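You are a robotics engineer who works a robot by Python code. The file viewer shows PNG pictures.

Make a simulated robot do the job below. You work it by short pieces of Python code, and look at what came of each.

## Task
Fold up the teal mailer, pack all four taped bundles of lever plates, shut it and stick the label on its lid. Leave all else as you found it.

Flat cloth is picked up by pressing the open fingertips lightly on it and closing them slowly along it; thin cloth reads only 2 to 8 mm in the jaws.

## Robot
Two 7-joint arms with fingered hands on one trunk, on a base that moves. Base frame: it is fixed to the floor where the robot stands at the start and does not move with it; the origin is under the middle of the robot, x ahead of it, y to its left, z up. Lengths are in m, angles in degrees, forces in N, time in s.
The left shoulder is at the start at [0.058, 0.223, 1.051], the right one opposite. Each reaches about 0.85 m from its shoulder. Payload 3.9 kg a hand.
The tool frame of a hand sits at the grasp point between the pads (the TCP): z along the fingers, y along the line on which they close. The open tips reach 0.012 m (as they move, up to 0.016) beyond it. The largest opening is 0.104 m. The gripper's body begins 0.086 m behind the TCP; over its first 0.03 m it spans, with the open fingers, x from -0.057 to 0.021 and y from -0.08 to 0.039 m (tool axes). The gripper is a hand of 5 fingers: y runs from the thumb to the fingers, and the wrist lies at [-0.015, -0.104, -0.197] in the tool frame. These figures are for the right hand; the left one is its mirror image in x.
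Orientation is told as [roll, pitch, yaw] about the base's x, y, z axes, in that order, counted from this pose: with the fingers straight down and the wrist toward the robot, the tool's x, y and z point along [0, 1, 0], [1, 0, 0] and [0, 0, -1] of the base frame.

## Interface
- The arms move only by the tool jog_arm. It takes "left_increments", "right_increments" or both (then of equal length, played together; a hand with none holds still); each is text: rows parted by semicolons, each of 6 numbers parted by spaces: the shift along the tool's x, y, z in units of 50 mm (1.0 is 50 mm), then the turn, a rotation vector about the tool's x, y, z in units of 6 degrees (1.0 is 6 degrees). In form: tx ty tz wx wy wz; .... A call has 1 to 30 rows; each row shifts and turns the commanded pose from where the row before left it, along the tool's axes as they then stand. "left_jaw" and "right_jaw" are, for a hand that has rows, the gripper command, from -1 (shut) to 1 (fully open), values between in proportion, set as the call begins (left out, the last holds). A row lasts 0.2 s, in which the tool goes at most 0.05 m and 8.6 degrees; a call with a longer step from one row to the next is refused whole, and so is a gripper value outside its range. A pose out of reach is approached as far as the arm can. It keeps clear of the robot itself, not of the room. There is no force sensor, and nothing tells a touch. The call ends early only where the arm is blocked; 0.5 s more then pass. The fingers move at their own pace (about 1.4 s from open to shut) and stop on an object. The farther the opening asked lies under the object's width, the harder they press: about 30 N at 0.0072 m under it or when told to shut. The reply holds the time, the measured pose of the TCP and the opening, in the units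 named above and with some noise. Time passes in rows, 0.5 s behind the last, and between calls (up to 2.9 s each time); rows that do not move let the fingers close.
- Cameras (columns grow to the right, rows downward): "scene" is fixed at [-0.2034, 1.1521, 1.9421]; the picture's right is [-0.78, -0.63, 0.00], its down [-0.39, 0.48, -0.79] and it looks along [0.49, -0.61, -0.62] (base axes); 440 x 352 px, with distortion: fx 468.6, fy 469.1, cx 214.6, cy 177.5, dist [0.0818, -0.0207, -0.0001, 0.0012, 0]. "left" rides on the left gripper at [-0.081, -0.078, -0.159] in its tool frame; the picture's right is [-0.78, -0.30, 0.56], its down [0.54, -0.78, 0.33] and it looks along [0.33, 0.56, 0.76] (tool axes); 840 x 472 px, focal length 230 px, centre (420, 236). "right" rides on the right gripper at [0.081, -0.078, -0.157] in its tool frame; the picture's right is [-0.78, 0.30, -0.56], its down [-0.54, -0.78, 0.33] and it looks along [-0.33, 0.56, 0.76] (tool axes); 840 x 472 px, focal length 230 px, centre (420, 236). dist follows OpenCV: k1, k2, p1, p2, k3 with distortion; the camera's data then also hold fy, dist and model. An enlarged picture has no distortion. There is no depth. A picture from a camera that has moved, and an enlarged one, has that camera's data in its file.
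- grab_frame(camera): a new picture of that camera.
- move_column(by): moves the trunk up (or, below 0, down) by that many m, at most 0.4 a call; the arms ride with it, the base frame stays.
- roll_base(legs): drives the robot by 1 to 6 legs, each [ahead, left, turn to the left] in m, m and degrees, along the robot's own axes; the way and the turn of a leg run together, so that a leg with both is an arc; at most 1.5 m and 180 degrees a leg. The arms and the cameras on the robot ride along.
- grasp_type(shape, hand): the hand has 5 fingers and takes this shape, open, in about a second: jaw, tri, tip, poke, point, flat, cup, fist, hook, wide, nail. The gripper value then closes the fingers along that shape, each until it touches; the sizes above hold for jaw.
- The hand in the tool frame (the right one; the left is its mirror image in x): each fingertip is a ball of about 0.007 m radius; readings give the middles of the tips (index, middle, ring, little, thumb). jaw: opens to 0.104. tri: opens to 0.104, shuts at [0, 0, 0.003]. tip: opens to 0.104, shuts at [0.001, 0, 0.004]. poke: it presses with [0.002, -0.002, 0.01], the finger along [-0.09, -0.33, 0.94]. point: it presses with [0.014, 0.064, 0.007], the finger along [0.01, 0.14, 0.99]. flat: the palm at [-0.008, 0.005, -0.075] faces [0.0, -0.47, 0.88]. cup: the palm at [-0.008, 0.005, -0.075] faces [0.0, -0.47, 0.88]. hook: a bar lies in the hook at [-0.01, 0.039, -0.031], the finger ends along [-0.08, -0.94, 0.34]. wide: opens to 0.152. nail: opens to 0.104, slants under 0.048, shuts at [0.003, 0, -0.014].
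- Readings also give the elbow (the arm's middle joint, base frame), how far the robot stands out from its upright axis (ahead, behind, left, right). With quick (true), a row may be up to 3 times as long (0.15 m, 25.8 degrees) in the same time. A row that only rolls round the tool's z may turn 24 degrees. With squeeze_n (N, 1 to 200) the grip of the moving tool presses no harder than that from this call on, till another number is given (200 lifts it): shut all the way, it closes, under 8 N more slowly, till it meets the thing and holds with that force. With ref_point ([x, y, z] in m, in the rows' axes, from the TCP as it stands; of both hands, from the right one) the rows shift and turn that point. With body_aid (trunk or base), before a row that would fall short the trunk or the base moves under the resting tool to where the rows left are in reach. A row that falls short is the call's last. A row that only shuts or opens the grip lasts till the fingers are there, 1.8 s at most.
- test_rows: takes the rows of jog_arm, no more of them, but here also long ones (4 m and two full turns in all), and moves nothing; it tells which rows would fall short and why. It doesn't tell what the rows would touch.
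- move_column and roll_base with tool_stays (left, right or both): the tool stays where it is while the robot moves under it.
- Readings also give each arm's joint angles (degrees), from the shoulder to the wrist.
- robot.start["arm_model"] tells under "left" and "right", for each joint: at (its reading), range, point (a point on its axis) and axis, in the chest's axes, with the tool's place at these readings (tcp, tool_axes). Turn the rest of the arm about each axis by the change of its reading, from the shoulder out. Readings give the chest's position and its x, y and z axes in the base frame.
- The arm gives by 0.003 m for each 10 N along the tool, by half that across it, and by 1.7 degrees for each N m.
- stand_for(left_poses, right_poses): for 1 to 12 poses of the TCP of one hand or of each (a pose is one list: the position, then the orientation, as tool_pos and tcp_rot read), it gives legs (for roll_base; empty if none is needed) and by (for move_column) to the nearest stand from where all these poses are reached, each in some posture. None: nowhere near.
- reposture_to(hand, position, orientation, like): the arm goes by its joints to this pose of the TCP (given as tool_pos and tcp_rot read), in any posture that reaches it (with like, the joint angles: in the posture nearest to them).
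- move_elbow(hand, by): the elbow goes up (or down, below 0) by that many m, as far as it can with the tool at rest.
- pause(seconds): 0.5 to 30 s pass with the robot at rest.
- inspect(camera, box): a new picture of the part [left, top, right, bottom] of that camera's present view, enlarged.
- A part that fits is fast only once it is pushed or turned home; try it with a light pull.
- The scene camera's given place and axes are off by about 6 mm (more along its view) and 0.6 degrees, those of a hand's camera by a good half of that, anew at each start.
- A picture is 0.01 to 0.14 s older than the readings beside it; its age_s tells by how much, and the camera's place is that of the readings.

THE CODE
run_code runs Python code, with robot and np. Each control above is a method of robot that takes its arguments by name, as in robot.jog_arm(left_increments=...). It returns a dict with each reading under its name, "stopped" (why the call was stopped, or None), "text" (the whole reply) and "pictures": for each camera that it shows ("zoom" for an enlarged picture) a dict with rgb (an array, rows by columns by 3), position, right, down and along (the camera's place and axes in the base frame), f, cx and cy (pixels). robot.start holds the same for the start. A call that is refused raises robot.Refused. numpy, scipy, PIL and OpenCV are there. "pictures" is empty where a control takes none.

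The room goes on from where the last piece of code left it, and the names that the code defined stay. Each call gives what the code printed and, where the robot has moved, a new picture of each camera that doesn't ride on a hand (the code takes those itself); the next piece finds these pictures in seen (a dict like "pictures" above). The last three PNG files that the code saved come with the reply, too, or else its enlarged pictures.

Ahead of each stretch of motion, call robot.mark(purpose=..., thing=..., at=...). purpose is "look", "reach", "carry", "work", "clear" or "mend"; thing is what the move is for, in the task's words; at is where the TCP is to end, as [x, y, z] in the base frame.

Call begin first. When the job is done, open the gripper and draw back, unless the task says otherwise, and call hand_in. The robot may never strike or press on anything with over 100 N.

Request:
begin()

```text
The code runs in /workdir/runs/start0.
time_s: 0.0
left_tool_pos: [0.563, 0.0851, 1.0067]
left_tcp_rot: [0.0, 0.2, 0.0]
left_gripper_width: 0.1037
left_shape: jaw
left_fingertips: [[-0.0053, 0.0577, 0.0025], [0.0112, 0.0583, 0.0039], [0.0276, 0.0598, 0.0008], [0.0429, 0.0567, -0.0185], [-0.0001, -0.0585, 0.002]]
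left_joint angles: [87.2, 16.4, -42.6, 97.6, 41.5, -115.3, 49.0]
left_elbow: [0.371, 0.303, 0.9996]
right_tool_pos: [0.4754, -0.3201, 0.9644]
right_tcp_rot: [0.1, 0.0, -0.1]
right_gripper_width: 0.1038
right_shape: jaw
right_fingertips: [[0.006, 0.0573, 0.0031], [-0.0112, 0.0588, 0.004], [-0.0283, 0.0587, -0.0003], [-0.0429, 0.0573, -0.0198], [0.0004, -0.0591, 0.0023]]
right_joint angles: [88.1, 72.4, -53.8, 120.4, 73.2, -87.5, 44.0]
right_elbow: [0.1721, -0.5287, 1.0402]
trunk travel left (down, up): [-0.175, 0.216]
robot x, y, heading: [-0.0023, -0.0012, -0.2]
stands out: [0.639, 0.423, 0.375, 0.606]
chest position: [0.0215, -0.002, 1.0568]
chest axes: [[0.9857, 0.0002, -0.1685], [0.0, 1.0, 0.0014], [0.1685, -0.0013, 0.9857]]
at 0 s; pictures: scene
```

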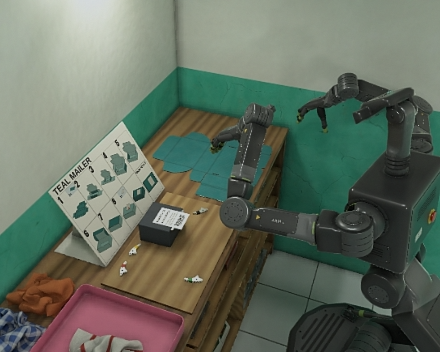

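```python
from PIL import Image
import json
print(robot.start.keys())
print(robot.start['arm_model'])
def save(p,name,s=1):
    im=Image.fromarray(p['rgb'])
    if s!=1: im=im.resize((int(im.width*s),int(im.height*s)),Image.LANCZOS)
    im.save(name)
r=robot.inspect(camera='scene',box=[40,115,170,270]); z=r['pictures']['zoom']; print({k:v for k,v in z.items() if k!='rgb'}, z['rgb'].shape); save(z,'a.png')
rl=robot.grab_frame(camera='left'); save(rl['pictures']['left'],'l.png')
rr=robot.grab_frame(camera='right'); save(rr['pictures']['right'],'r.png')
print(rl['text'])
```

```text
dict_keys(['stopped', 'text', 'time_s', 'left_tool_pos', 'left_tcp_rot', 'left_gripper_width', 'left_shape', 'left_fingertips', 'left_joint angles', 'left_elbow', 'right_tool_pos', 'right_tcp_rot', 'right_gripper_width', 'right_shape', 'right_fingertips', 'right_joint angles', 'right_elbow', 'trunk travel left (down, up)', 'robot x, y, heading', 'stands out', 'chest position', 'chest axes', 'pictures', 'arm_model'])
{'left': {'at': [87.19, 16.44, -42.63, 97.62, 41.46, -115.28, 48.96], 'range': [[-66.0, 170.0], [-23.0, 147.0], [-147.0, 147.0], [2.0, 144.0], [-164.0, 164.0], [-115.0, 115.0], [-172.0, 172.0]], 'point': [[0.0379, 0.155, 0.0002], [0.0379, 0.2245, 0.0001], [0.132, 0.2523, -0.0044], [0.3563, 0.3041, -0.0003], [0.3852, 0.2421, 0.071], [0.4051, 0.1022, 0.2204], [0.4452, 0.1022, 0.1827]], 'axis': [[-0.0002, -1.0, 0.0013], [0.0471, 0.0013, 0.9989], [-0.9581, -0.2827, 0.0456], [0.1759, -0.7067, -0.6853], [-0.0968, 0.6804, -0.7264], [-0.5168, -0.6581, -0.5476], [-0.7278, 0.0009, 0.6858]], 'slides': [False, False, False, False, False, False, False], 'tcp': [0.5413, 0.087, 0.0436], 'tool_axes': [[-0.0007, 1.0, -0.0021], [0.9857, 0.001, 0.1686], [0.1686, -0.0019, -0.9857]]}, 'right': {'at': [88.11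, 72.38, -53.77, 120.42, 73.17, -87.47, 43.99], 'range': [[-66.0, 170.0], [-23.0, 147.0], [-147.0, 147.0], [2.0, 144.0], [-164.0, 164.0], [-115.0, 115.0], [-172.0, 172.0]], 'point': [[0.0378, -0.1521, 0.0006], [0.0378, -0.2216, 0.0007], [0.0675, -0.3153, -0.0001], [0.1526, -0.529, 0.0093], [0.2166, -0.4758, 0.0626], [0.3246, -0.3332, 0.1639], [0.3647, -0.3333, 0.1262]], 'axis': [[-0.0002, -1.0, 0.0013], [-0.031, -0.0013, -0.9995], [0.3024, -0.9532, -0.0081], [-0.538, -0.1777, 0.824], [0.5254, 0.6937, 0.4927], [0.4751, -0.7196, 0.5064], [0.7283, -0.0014, -0.6853]], 'slides': [False, False, False, False, False, False, False], 'tcp': [0.461, -0.3185, -0.0128], 'tool_axes': [[0.0011, 1.0, -0.0009], [0.9856, -0.001, 0.1692], [0.1692, -0.001, -0.9856]]}}
{'position': array([-0.2034,  1.1521,  1.9421]), 'right': array([-0.779, -0.627,  0.   ]), 'down': array([-0.388 ,  0.4821, -0.7855]), 'along': array([ 0.4925, -0.6119, -0.6188]), 'f': 1064.4, 'cx': 466.8, 'cy': 141.5, 'age_s': 0.021} (351, 440, 3)
taken
at 0 s; pictures: a.png, l.png, r.png
```

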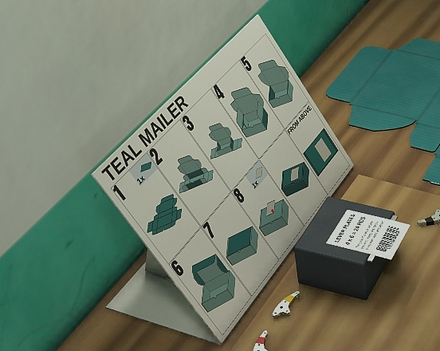

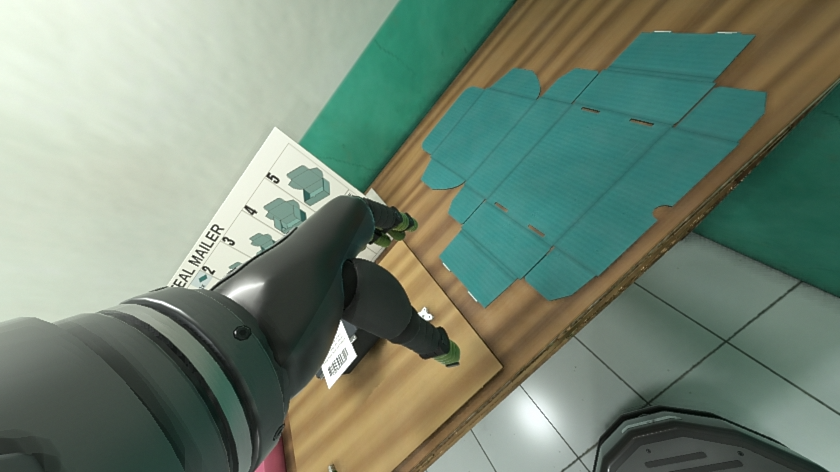

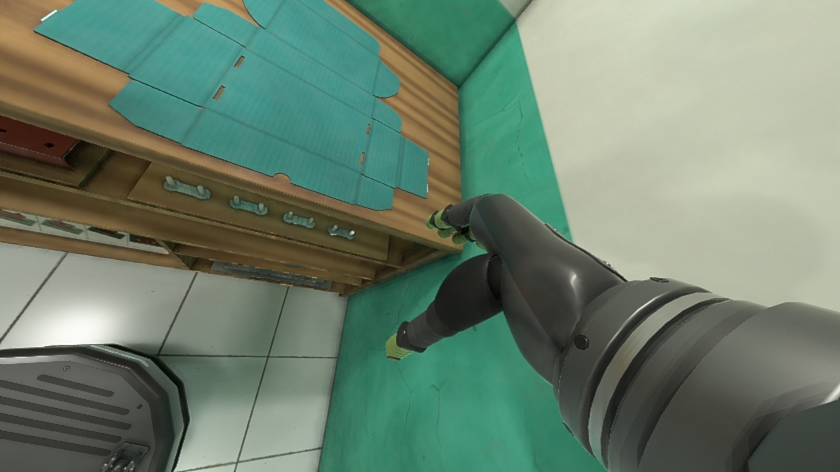

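```python
ims=[]
def zoom(cam,box,name=None,s=1):
    r=robot.inspect(camera=cam,box=[int(b) for b in box]); z=r['pictures']['zoom']
    if name: save(z,name,s)
    return z
z=zoom('scene',[60,135,140,215],'a.png',2.5)
z=zoom('scene',[80,170,165,255],'b.png',2.5)
z=zoom('left',[160,120,380,300],'c.png',1.3)
print(z['rgb'].shape)
```

```text
(472, 840, 3)
at 0 s; pictures: a.png, b.png, c.png
```

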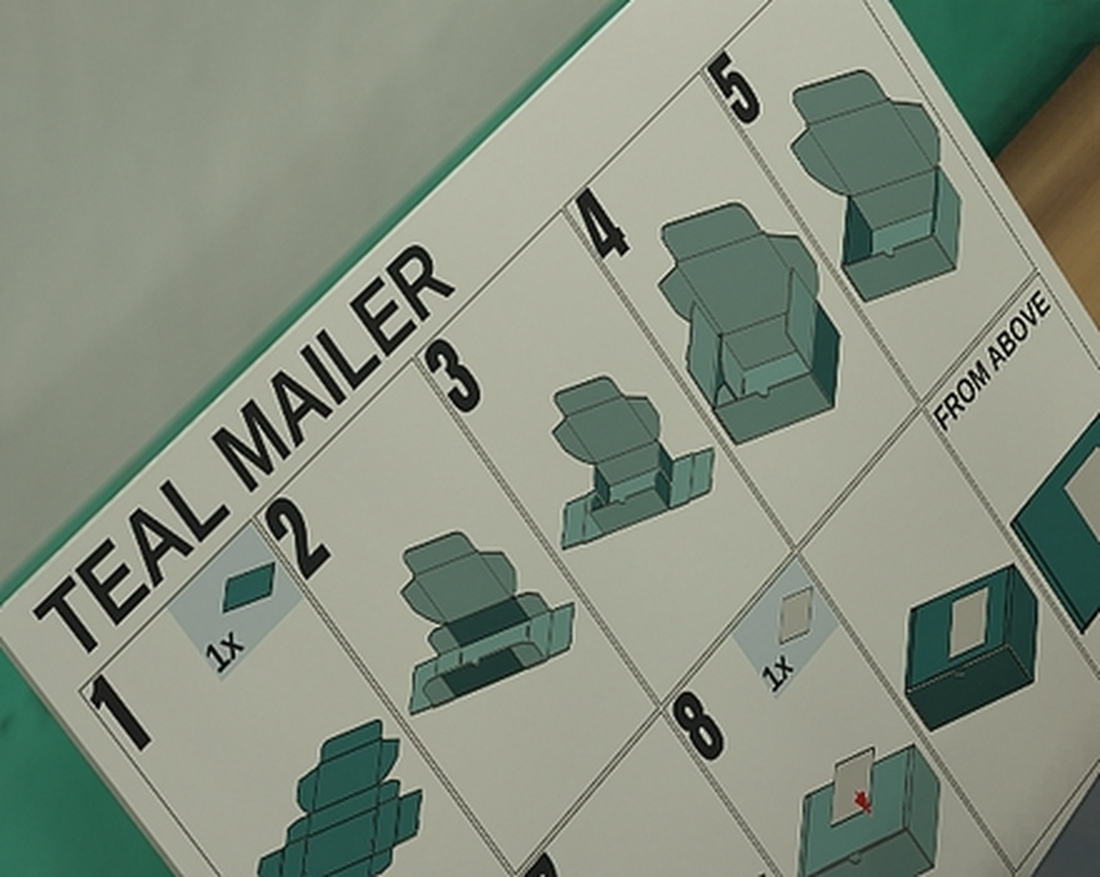

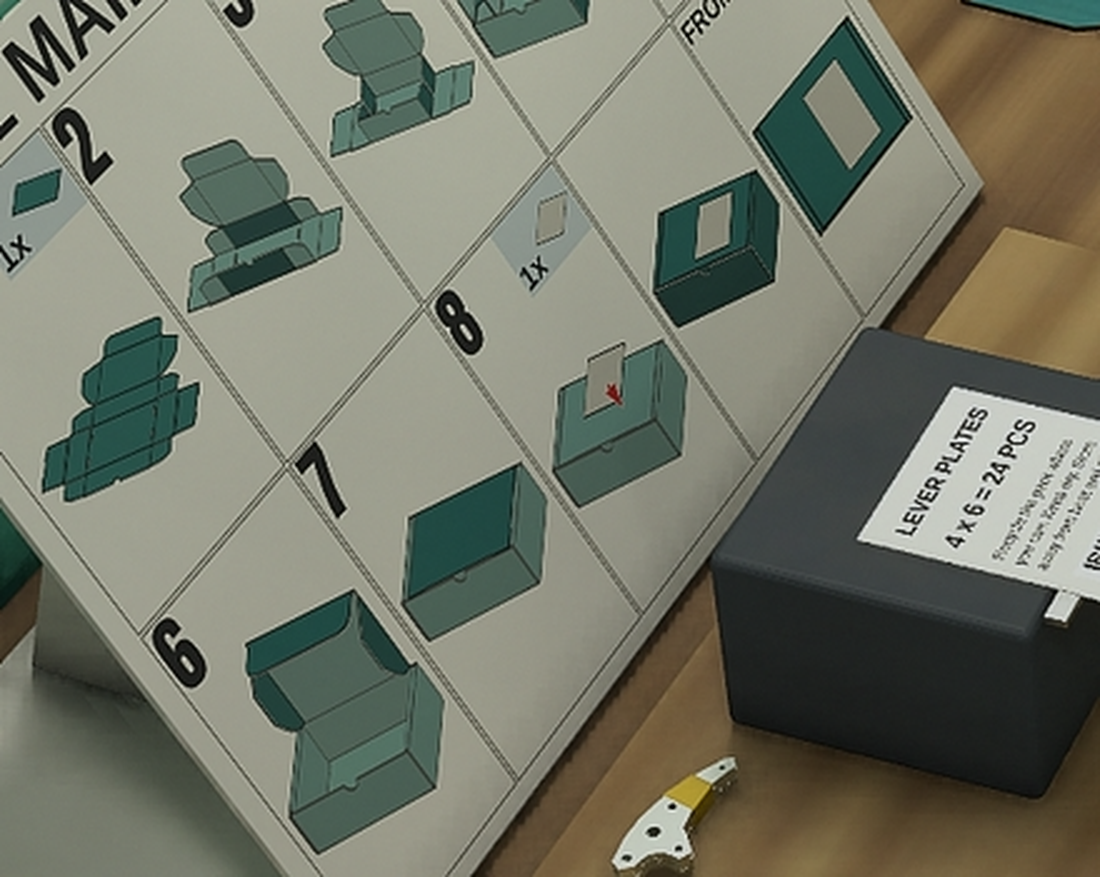

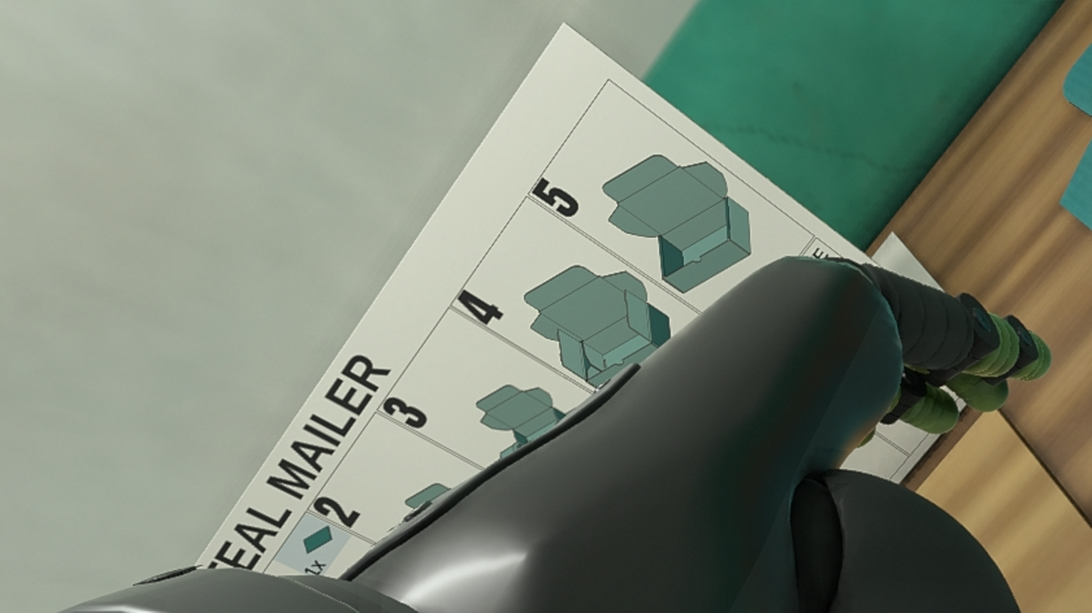

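```python
z=zoom('scene',[105,185,225,300],'a.png',2.5)
z=zoom('scene',[145,105,290,215],'b.png',2.5)
z=zoom('left',[400,10,800,330],'c.png',1.5)
```

```text
at 0 s; pictures: a.png, b.png, c.png
```

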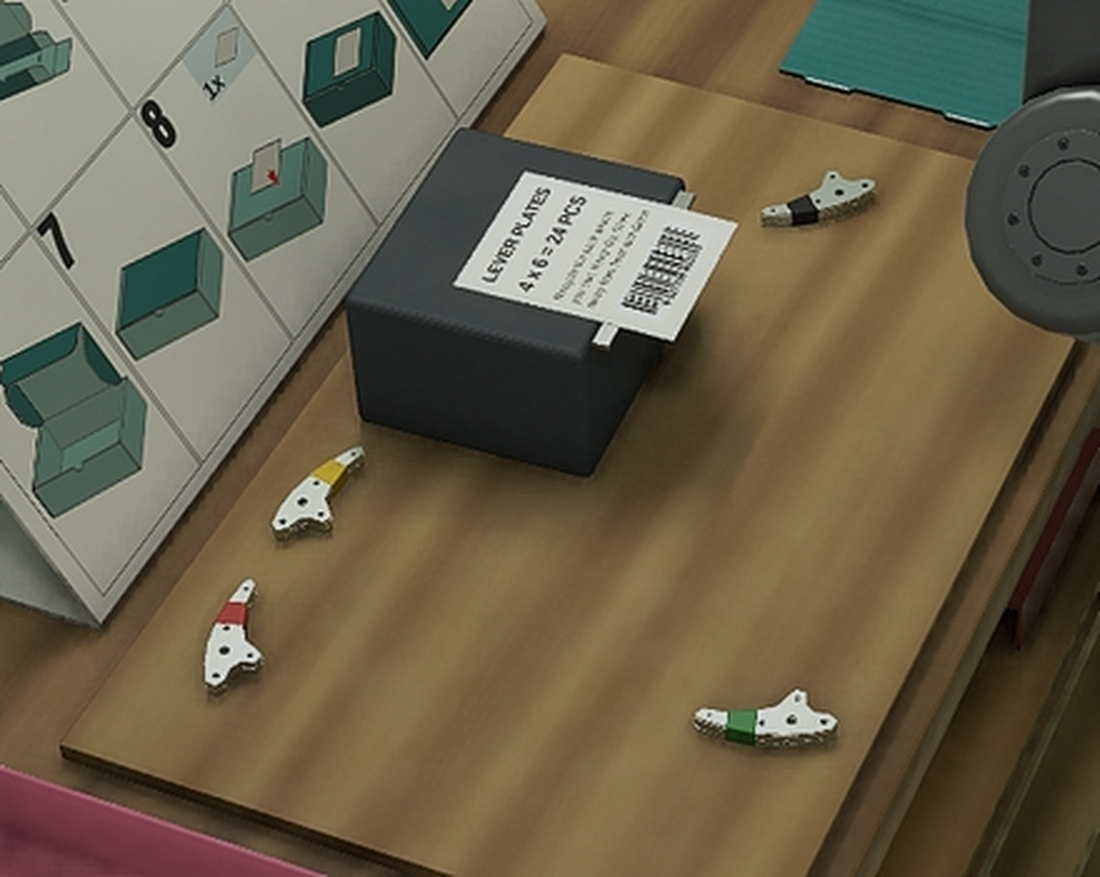

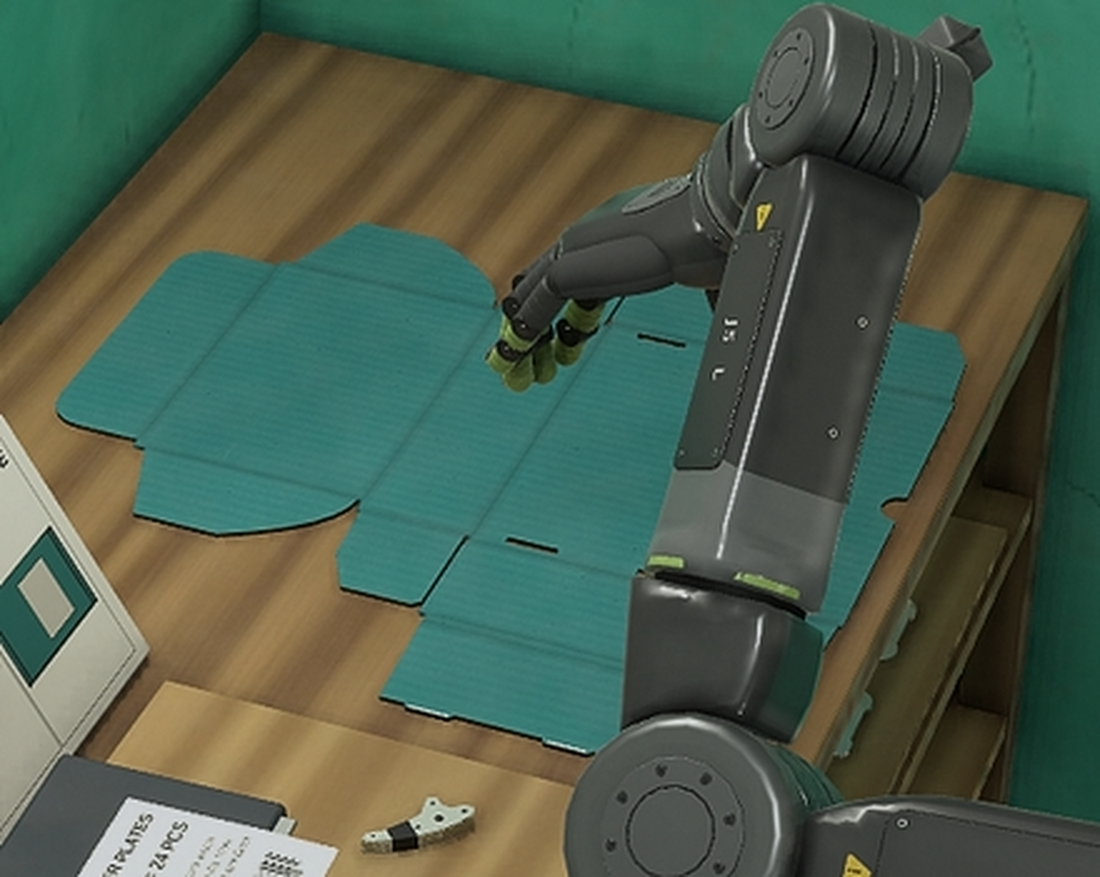

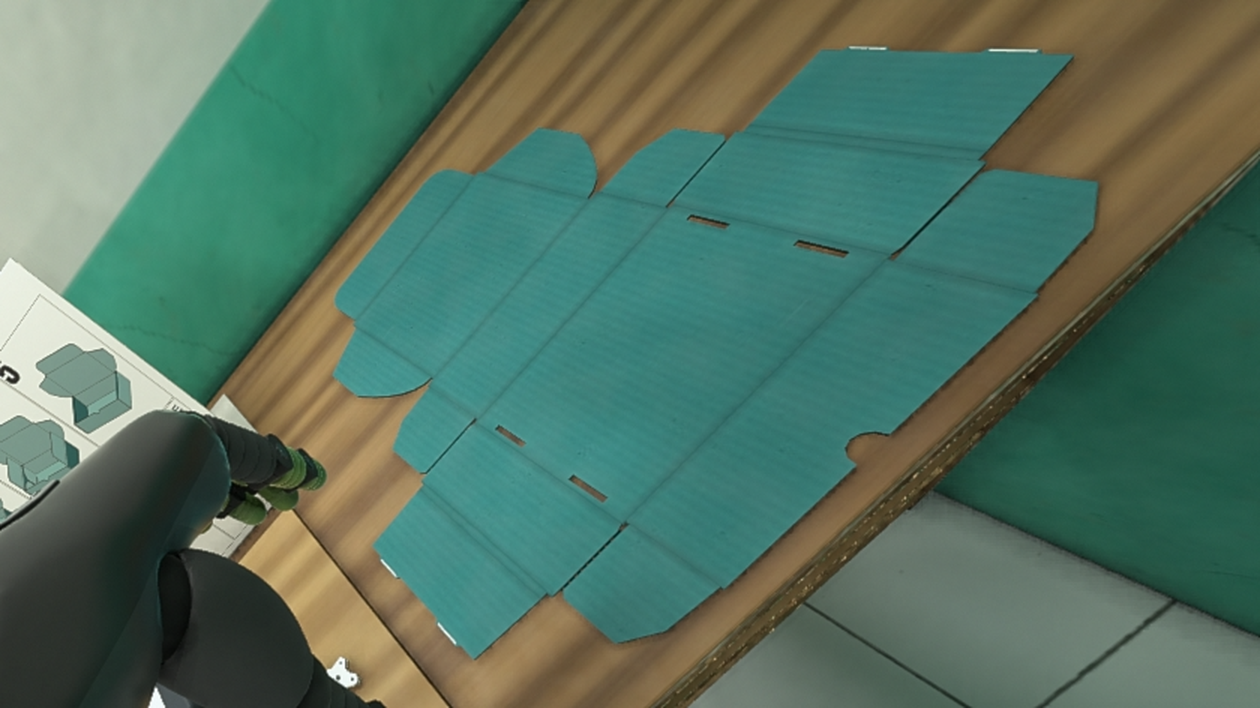

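```python
import cv2
from scipy.spatial.transform import Rotation as Rot
def ray(p,u,v):
    d=p['along']+p['right']*(u-p['cx'])/p['f']+p['down']*(v-p['cy'])/p.get('fy',p['f'])
    return p['position'],d/np.linalg.norm(d)
def onz(p,u,v,z):
    o,d=ray(p,u,v); return o+d*(z-o[2])/d[2]
def proj(p,X):
    X=np.asarray(X,float); D=X-p['position']
    M=np.linalg.inv(np.stack([p['right'],p['down'],p['along']],1))
    c=D@M.T
    return np.stack([p['cx']+p['f']*c[...,0]/c[...,2],p['cy']+p.get('fy',p['f'])*c[...,1]/c[...,2]],-1)
def tri(obs):
    A=np.zeros((3,3));b=np.zeros(3)
    for p,u,v in obs:
        o,d=ray(p,u,v);M=np.eye(3)-np.outer(d,d);A+=M;b+=M@o
    X=np.linalg.solve(A,b)
    return X,[float(np.round(np.linalg.norm(np.cross(X-ray(p,u,v)[0],ray(p,u,v)[1])),4)) for p,u,v in obs]
zl=zoom('left',[400,10,800,330]); zr=zoom('right',[20,0,450,240],'r.png',1.5); zs=zoom('scene',[145,105,290,215])
for q in (zl,zr,zs): print({k:v for k,v in q.items() if k!='rgb'})
save(zl,'l.png',1.5)
```

```text
{'position': array([0.4846, 0.003 , 1.1643]), 'right': array([-0.2975, -0.7756, -0.5567]), 'down': array([-0.7778,  0.535 , -0.3297]), 'along': array([ 0.5536,  0.3349, -0.7624]), 'f': 339.2, 'cx': 220.5, 'cy': 333.4, 'age_s': 0.053}
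{'position': array([ 0.3976, -0.2405,  1.1227]), 'right': array([ 0.2949, -0.7774,  0.5555]), 'down': array([-0.7776, -0.5332, -0.3334]), 'along': array([ 0.5554, -0.3336, -0.7617]), 'f': 449.3, 'cx': 781.4, 'cy': 461.0, 'age_s': 0.019}
{'position': array([-0.2034,  1.1521,  1.9421]), 'right': array([-0.779, -0.627,  0.   ]), 'down': array([-0.388 ,  0.4821, -0.7855]), 'along': array([ 0.4925, -0.6119, -0.6188]), 'f': 1424.7, 'cx': 211.2, 'cy': 228.2, 'age_s': 0.021}
at 0 s; pictures: r.png, l.png
```

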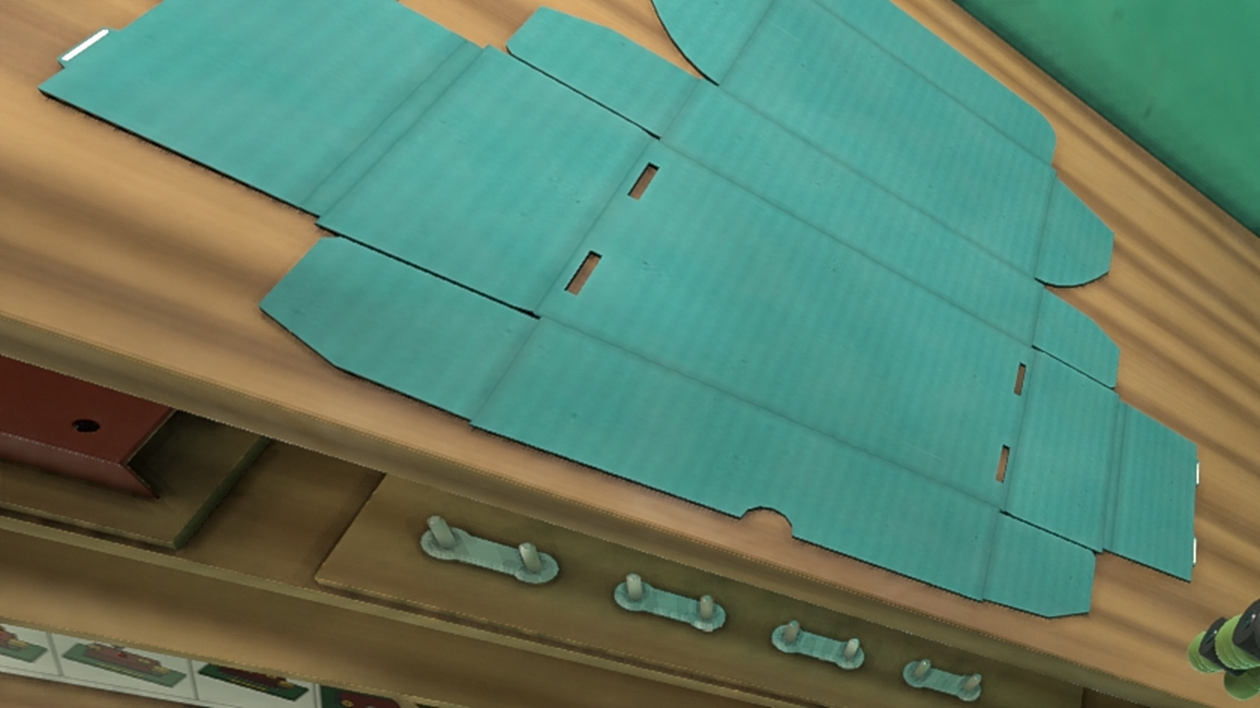

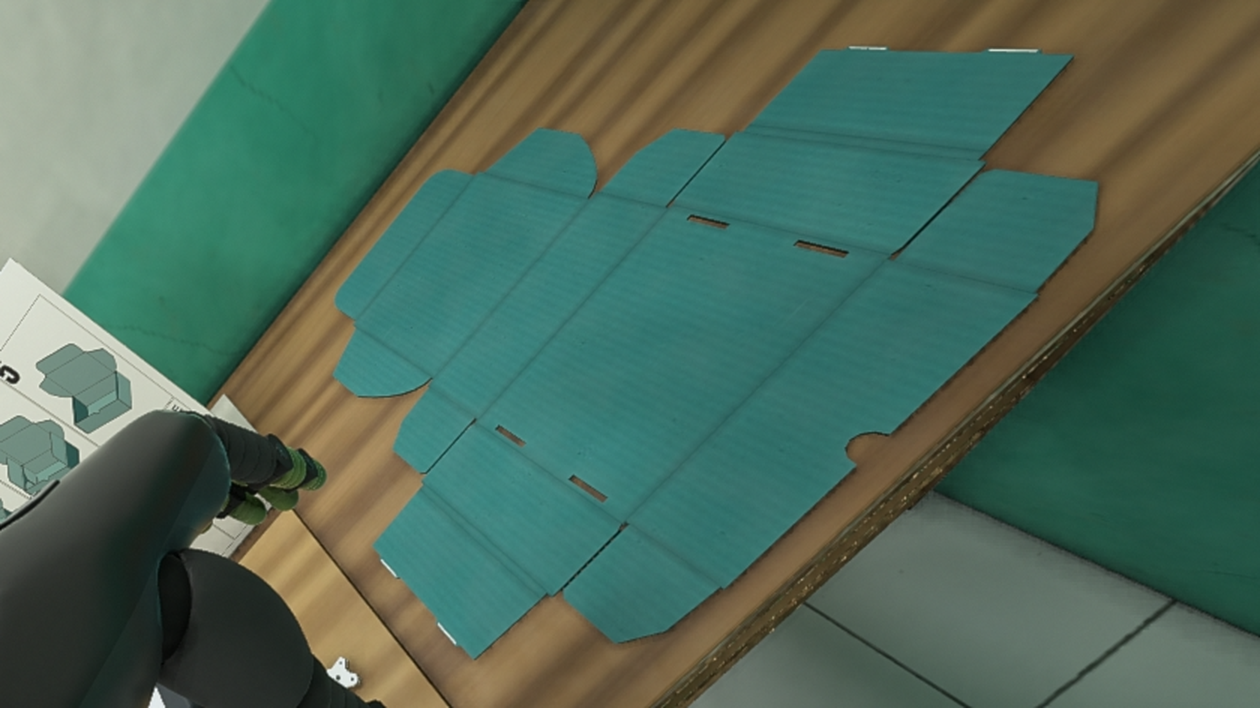

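```python
pairs={'slotLF':((588,488),(583,273)),'slotLB':((510,435),(643,181)),'slotRF':((821,249),(1003,464)),'slotRB':((708,221),(1020,379)),
'cLF':((625,524),(538,317)),'cRF':((893,257),(1003,512)),'cRB':((668,206),(1033,347)),'cLB':((476,419),(660,137)),'innerLF':((474,659),(40,90)),'innerRF':((1074,55),(1190,581))}
for k,(a,b) in pairs.items():
    X,e=tri([(zl,a[0]/1.5,a[1]/1.5),(zr,b[0]/1.5,b[1]/1.5)]);print(k,X.round(4),e)
X,e=tri([(zl,510/1.5,435/1.5),(zr,643/1.5,181/1.5),(zs,532/2.5,545/2.5)]);print(X,e)
X,e=tri([(zl,708/1.5,221/1.5),(zr,1020/1.5,379/1.5),(zs,661/2.5,340/2.5)]);print(X,e)
```

```text
slotLF [ 0.641  -0.0242  0.7914] [0.0046, 0.0046]
slotLB [ 0.7125 -0.0015  0.7911] [0.0043, 0.0043]
slotRF [ 0.702  -0.2215  0.7935] [0.0048, 0.0048]
slotRB [ 0.7728 -0.1992  0.7937] [0.0044, 0.0044]
cLF [ 0.607  -0.0293  0.7901] [0.0052, 0.0052]
cRF [ 0.6708 -0.2372  0.7935] [0.0049, 0.0049]
cRB [ 0.8078 -0.1929  0.793 ] [0.0043, 0.0043]
cLB [0.7448 0.0131 0.7913] [0.0051, 0.0051]
innerLF [0.5721 0.1049 0.7907] [0.0048, 0.0048]
innerRF [ 0.7175 -0.3635  0.7964] [0.0043, 0.0043]
[ 7.16227126e-01 -7.05721902e-04  7.91489118e-01] [0.0074, 0.0018, 0.0063]
[ 0.78145366 -0.19980983  0.78864776] [0.0079, 0.0023, 0.0058]
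at 0 s; pictures: none, as the robot has not moved
```

```python
def rect(p,z,x0,x1,y0,y1,ppm=2000,grid=0.05,T=None):
    # image up = +x, left = +y
    H=int((x1-x0)*ppm);W=int((y1-y0)*ppm)
    xs=x1-np.arange(H)/ppm; ys=y1-np.arange(W)/ppm
    X=np.stack([*np.meshgrid(xs,ys,indexing='ij'),np.full((H,W),z)],-1)
    if T is not None: X=X@T[0].T+T[1]
    uv=proj(p,X).astype(np.float32)
    im=cv2.remap(p['rgb'],uv[...,0],uv[...,1],cv2.INTER_CUBIC)
    im=im.copy()
    if grid:
        for x in np.arange(np.ceil(x0/grid)*grid,x1,grid):
            r=int(round((x1-x)*ppm)); 
            if 0<=r<H:
                im[r,::4]=(255,255,0); cv2.putText(im,'%.2f'%x,(2,r-2),0,0.4,(255,255,255),1)
        for y in np.arange(np.ceil(y0/grid)*grid,y1,grid):
            c=int(round((y1-y)*ppm))
            if 0<=c<W:
                im[::4,c]=(255,255,0); cv2.putText(im,'%.2f'%y,(c+2,12),0,0.4,(255,255,255),1)
    return im
Image.fromarray(rect(zl,0.792,0.5,1.15,-0.45,0.25,1600)).save('a.png')
Image.fromarray(rect(zr,0.792,0.5,1.15,-0.45,0.25,1600)).save('b.png')
zs2=zoom('scene',[20,100,300,324])
Image.fromarray(rect(zs2,0.792,0.35,1.25,-0.6,0.85,900,0.1)).save('c.png')
```

```text
at 0 s; pictures: a.png, b.png, c.png
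```

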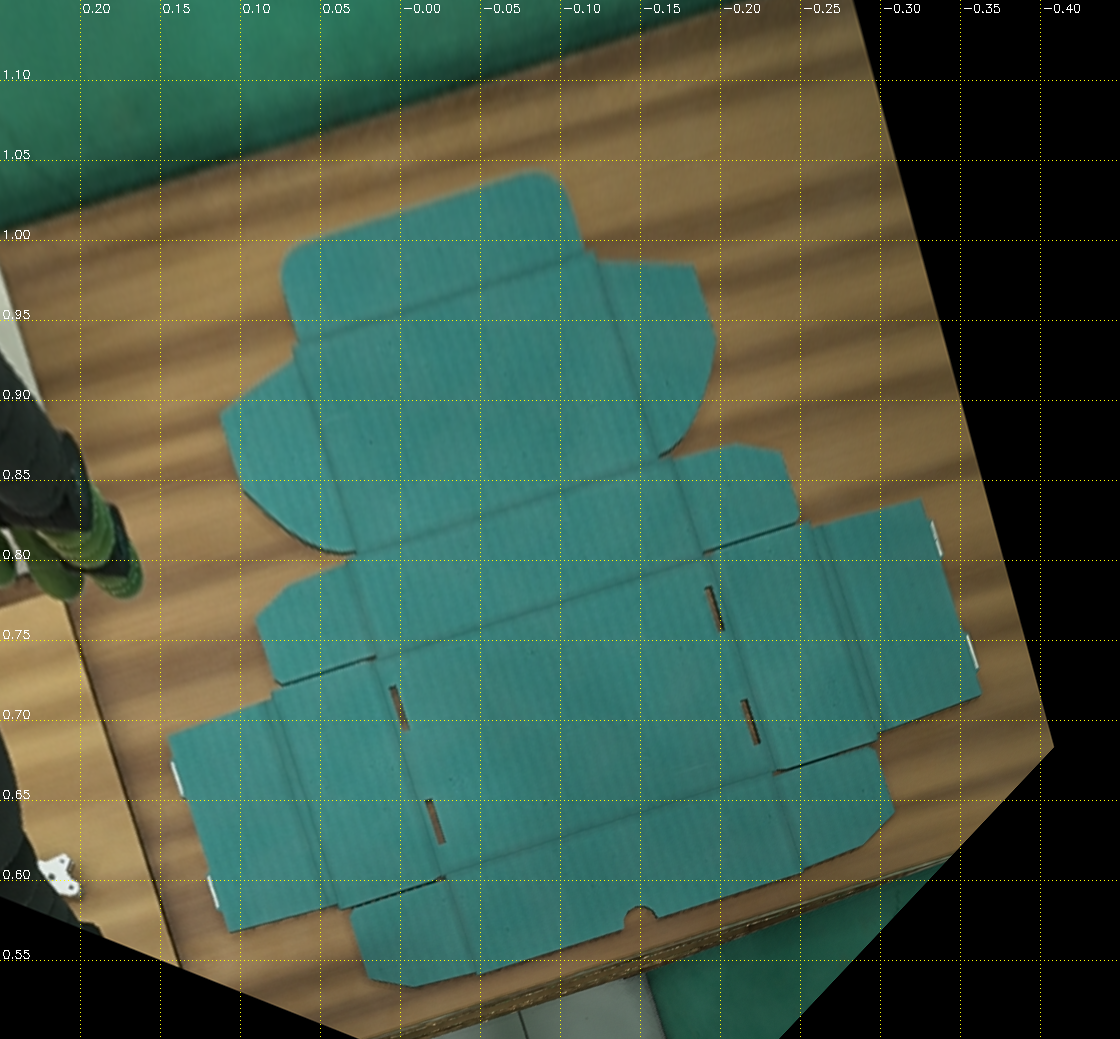

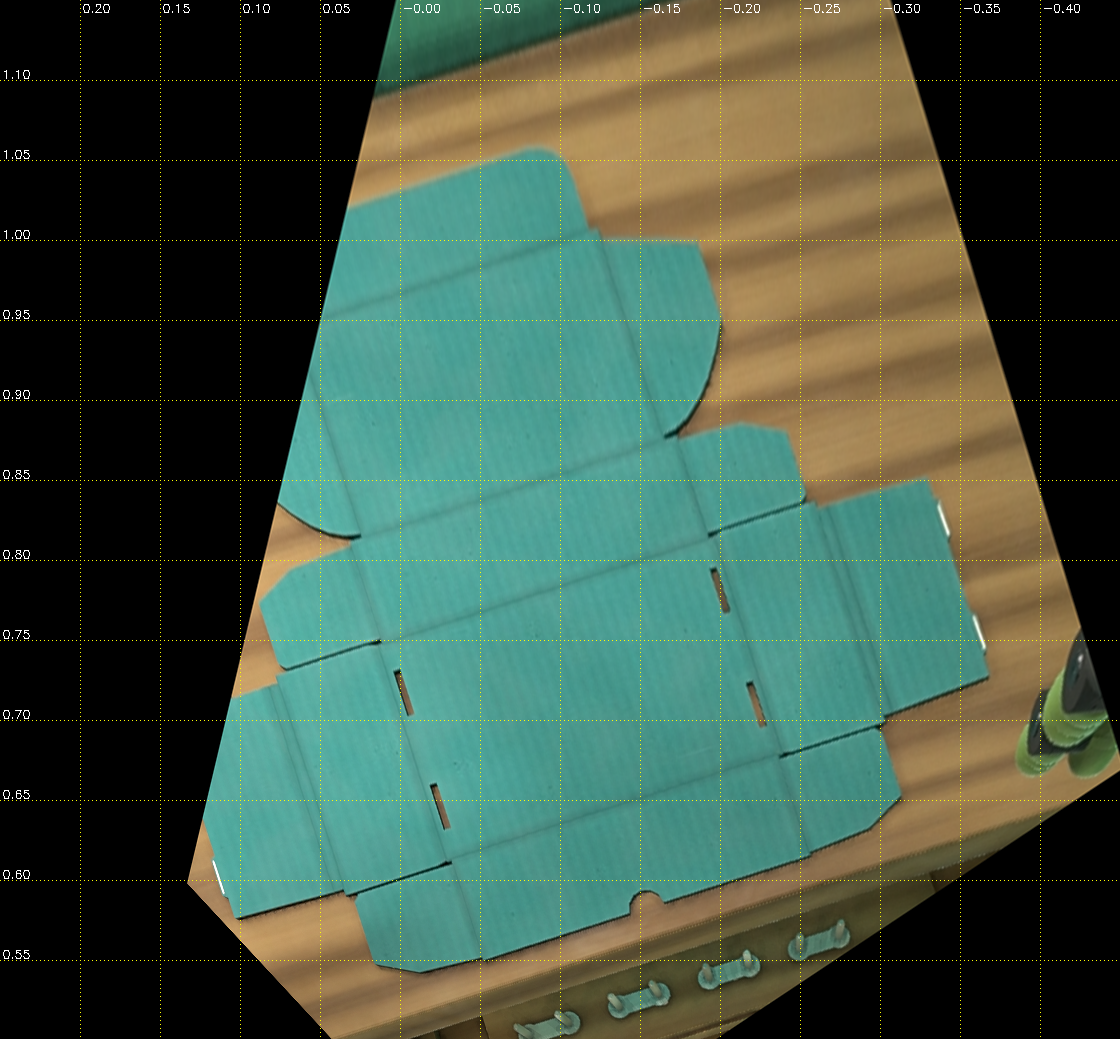

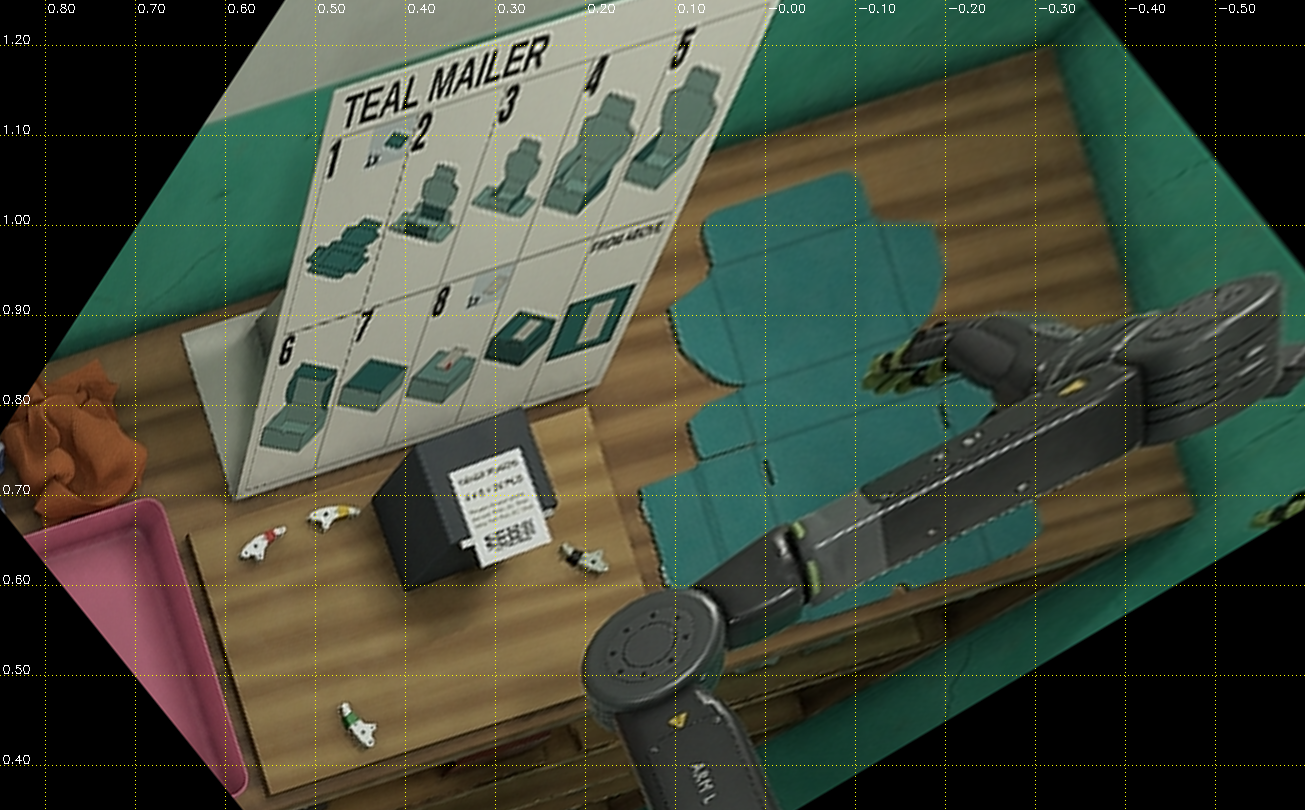

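```python
z=zoom('right',[20,0,160,110],'a.png',1.3)
z=zoom('right',[340,170,520,380],'b.png',1.5)
z=zoom('left',[370,180,510,380],'c.png',1.5)
R0=rr['pictures']['right'];L0=rl['pictures']['left']
th=np.radians(17);U=np.array([np.cos(th),np.sin(th),0]);V=np.array([-np.sin(th),np.cos(th),0])
for nm,p,uv in [('floor-wall',R0,(347,296)),('floor-wall',R0,(320,470)),('base',R0,(188,410)),('base',R0,(160,358)),('benchfoot',R0,(150,264))]:
    X=onz(p,*uv,0.0);print(nm,X.round(3),X@U,X@V)
for nm,p,uv in [('base',L0,(650,408)),('base',L0,(600,440)),('base',L0,(780,430)),('wall',L0,(700,235)),('wall',L0,(838,297))]:
  for zz in (0,0.15,0.25):
    X=onz(p,*uv,zz);print(nm,X.round(3),round(X@U,3),round(X@V,3))
```

```text
floor-wall [ 0.681 -0.488  0.   ] 0.508792414107955 -0.6658476385199544
floor-wall [ 0.093 -0.691  0.   ] -0.11273046782811716 -0.6875893618872975
base [ 0.162 -0.207  0.   ] 0.09446010927442625 -0.24518186158540217
base [ 0.261 -0.052  0.   ] 0.23437195725643267 -0.1265117374165322
benchfoot [0.486 0.156 0.   ] 0.5104975650447537 0.007412033343797489
base [ 0.242 -0.027  0.   ] 0.224 -0.097
base [ 0.274 -0.023  0.15 ] 0.255 -0.102
base [ 0.294 -0.021  0.25 ] 0.276 -0.106
base [0.196 0.161 0.   ] 0.235 0.097
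base [0.233 0.141 0.15 ] 0.264 0.066
base [0.258 0.127 0.25 ] 0.284 0.046
base [ 0.139 -0.258  0.   ] 0.057 -0.287
base [ 0.183 -0.224  0.15 ] 0.11 -0.268
base [ 0.213 -0.202  0.25 ] 0.145 -0.255
wall [ 0.642 -0.492  0.   ] 0.47 -0.658
wall [ 0.622 -0.428  0.15 ] 0.47 -0.591
wall [ 0.608 -0.386  0.25 ] 0.469 -0.547
wall [ 0.364 -0.58   0.   ] 0.178 -0.661
wall [ 0.379 -0.505  0.15 ] 0.215 -0.594
wall [ 0.39  -0.455  0.25 ] 0.24 -0.549
at 0 s; pictures: a.png, b.png, c.png
```

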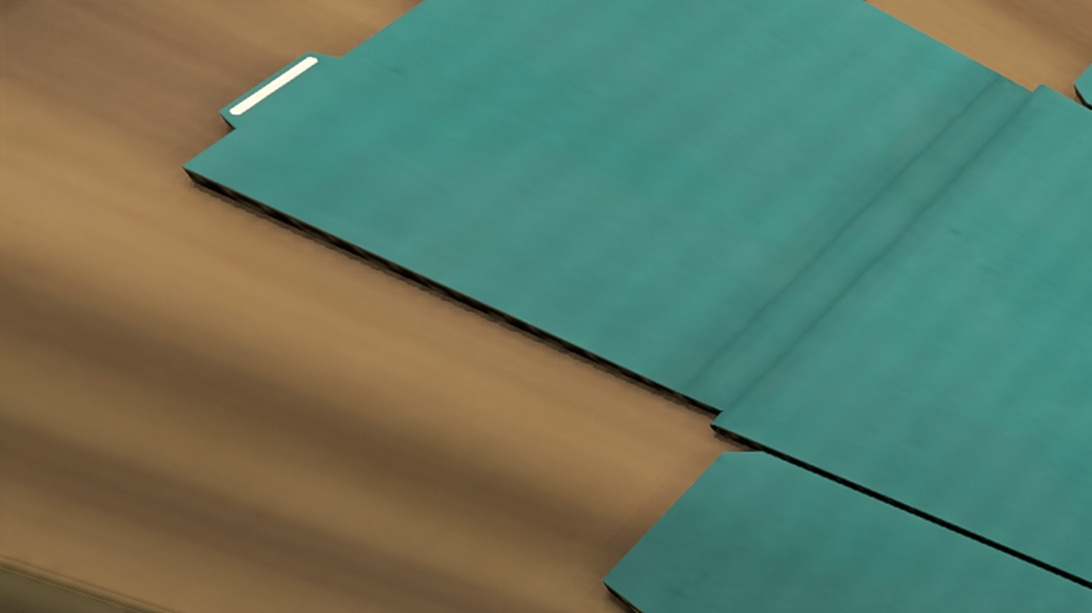

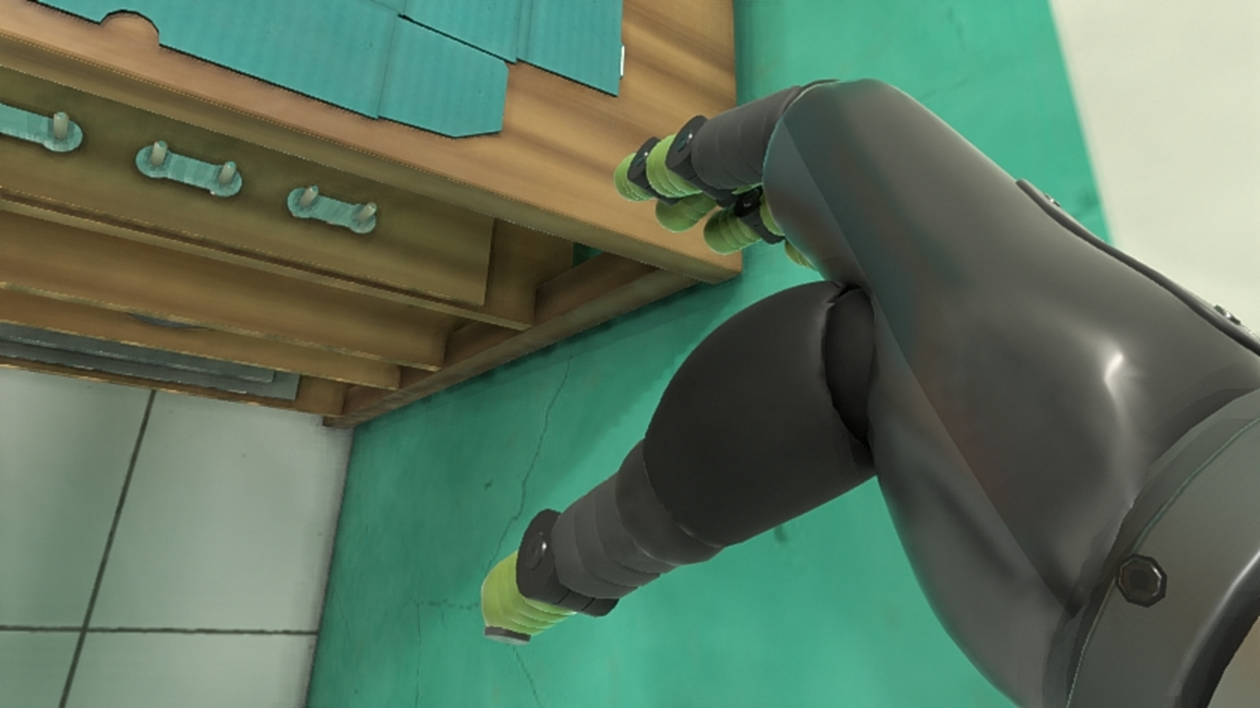

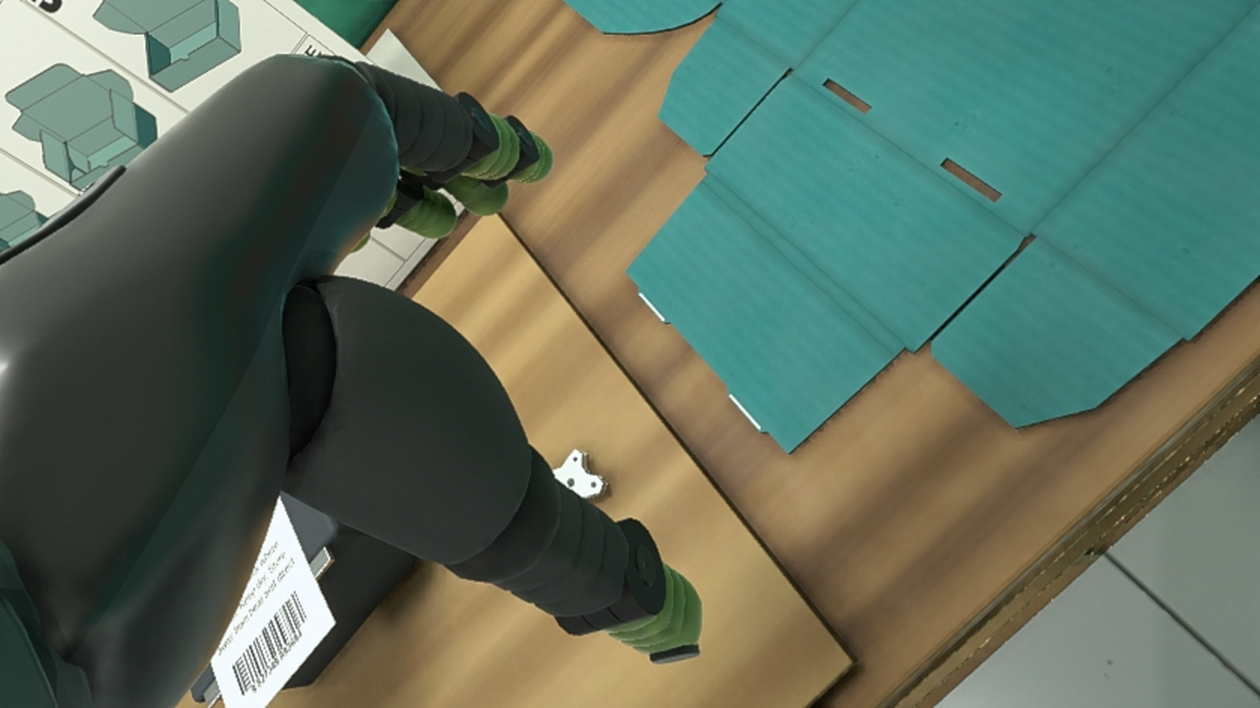

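```python
from scipy.optimize import least_squares
AM=robot.start['arm_model']
def fk(h,q,chest=None,full=False):
    m=AM[h];R=np.eye(3);t=np.zeros(3);pts=[]
    for i in range(7):
        a=np.array(m['axis'][i]);p=np.array(m['point'][i])
        pts.append(R@p+t)
        Ri=Rot.from_rotvec(a/np.linalg.norm(a)*np.radians(q[i]-m['at'][i])).as_matrix()
        t=R@(p-Ri@p)+t;R=R@Ri
    P=R@np.array(m['tcp'])+t;A=R@np.array(m['tool_axes']).T
    pts=np.array(pts)
    if chest is not None:
        c,C=chest;P=C@P+c;A=C@A;pts=pts@C.T+c
    return (P,A,pts) if full else (P,A)
def chest_of(r): return np.array(r['chest position']),np.array(r['chest axes']).T
R_0=np.array([[0,1,0],[1,0,0],[0,0,-1.]]).T
def rpy2R(rpy): return Rot.from_euler('xyz',rpy,degrees=True).as_matrix()@R_0
def R2rpy(R): return Rot.from_matrix(R@R_0.T).as_euler('xyz',degrees=True)
S=robot.start
for h in ('left','right'):
    P,A,pts=fk(h,S[h+'_joint angles'],chest_of(S),True);print(P.round(4),R2rpy(A).round(1));print(pts.round(3))
    print('wrist in tool',(A.T@(pts[5]-P)).round(3),(A.T@(pts[6]-P)).round(3),(A.T@(pts[4]-P)).round(3))
def frame(c,ang):
    return Rot.from_euler('z',ang,degrees=True).as_matrix(),np.array([c[0],c[1],0])
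Image.fromarray(rect(zl,0.792,-0.16,0.36,-0.27,0.27,2200,0.02,frame((0.705,-0.110),17.3))).save('a.png')
z=zoom('right',[375,315,435,375],'b.png',1)
z=zoom('scene',[165,150,238,208],'c.png',2.5)
print(robot.test_rows(right_increments='0 1 0 0 0 0; 0 1 0 0 0 0'))
```

```text
[0.5623 0.0847 1.0088] [-0.1  0.   0.1]
[[0.059 0.153 1.051]
 [0.059 0.223 1.051]
 [0.151 0.25  1.031]
 [0.373 0.302 0.997]
 [0.413 0.24  1.062]
 [0.458 0.1   1.206]
 [0.491 0.1   1.162]]
wrist in tool [ 0.015 -0.104 -0.197] [ 0.015 -0.071 -0.153] [ 0.155 -0.149 -0.054]
[ 0.4736 -0.3206  0.9657] [ 0.   0.  -0.1]
[[ 0.059 -0.154  1.051]
 [ 0.059 -0.224  1.051]
 [ 0.088 -0.317  1.045]
 [ 0.173 -0.531  1.04 ]
 [ 0.246 -0.478  1.081]
 [ 0.369 -0.335  1.163]
 [ 0.402 -0.336  1.119]]
wrist in tool [-0.015 -0.105 -0.197] [-0.015 -0.071 -0.153] [-0.158 -0.228 -0.115]
{'stopped': None, 'text': 'every row is in reach\nright fingertips at the last pose, as now bent (base frame): [[0.632, -0.314, 0.962], [0.632, -0.331, 0.961], [0.632, -0.348, 0.965], [0.63, -0.363, 0.984], [0.515, -0.32, 0.963]]', 'every row is in reach': '', 'right fingertips at the last pose, as now bent (base frame)': [[0.632, -0.314, 0.962], [0.632, -0.331, 0.961], [0.632, -0.348, 0.965], [0.63, -0.363, 0.984], [0.515, -0.32, 0.963]], 'pictures': {}}
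at 0 s; pictures: scene, a.png, b.png, c.png
```

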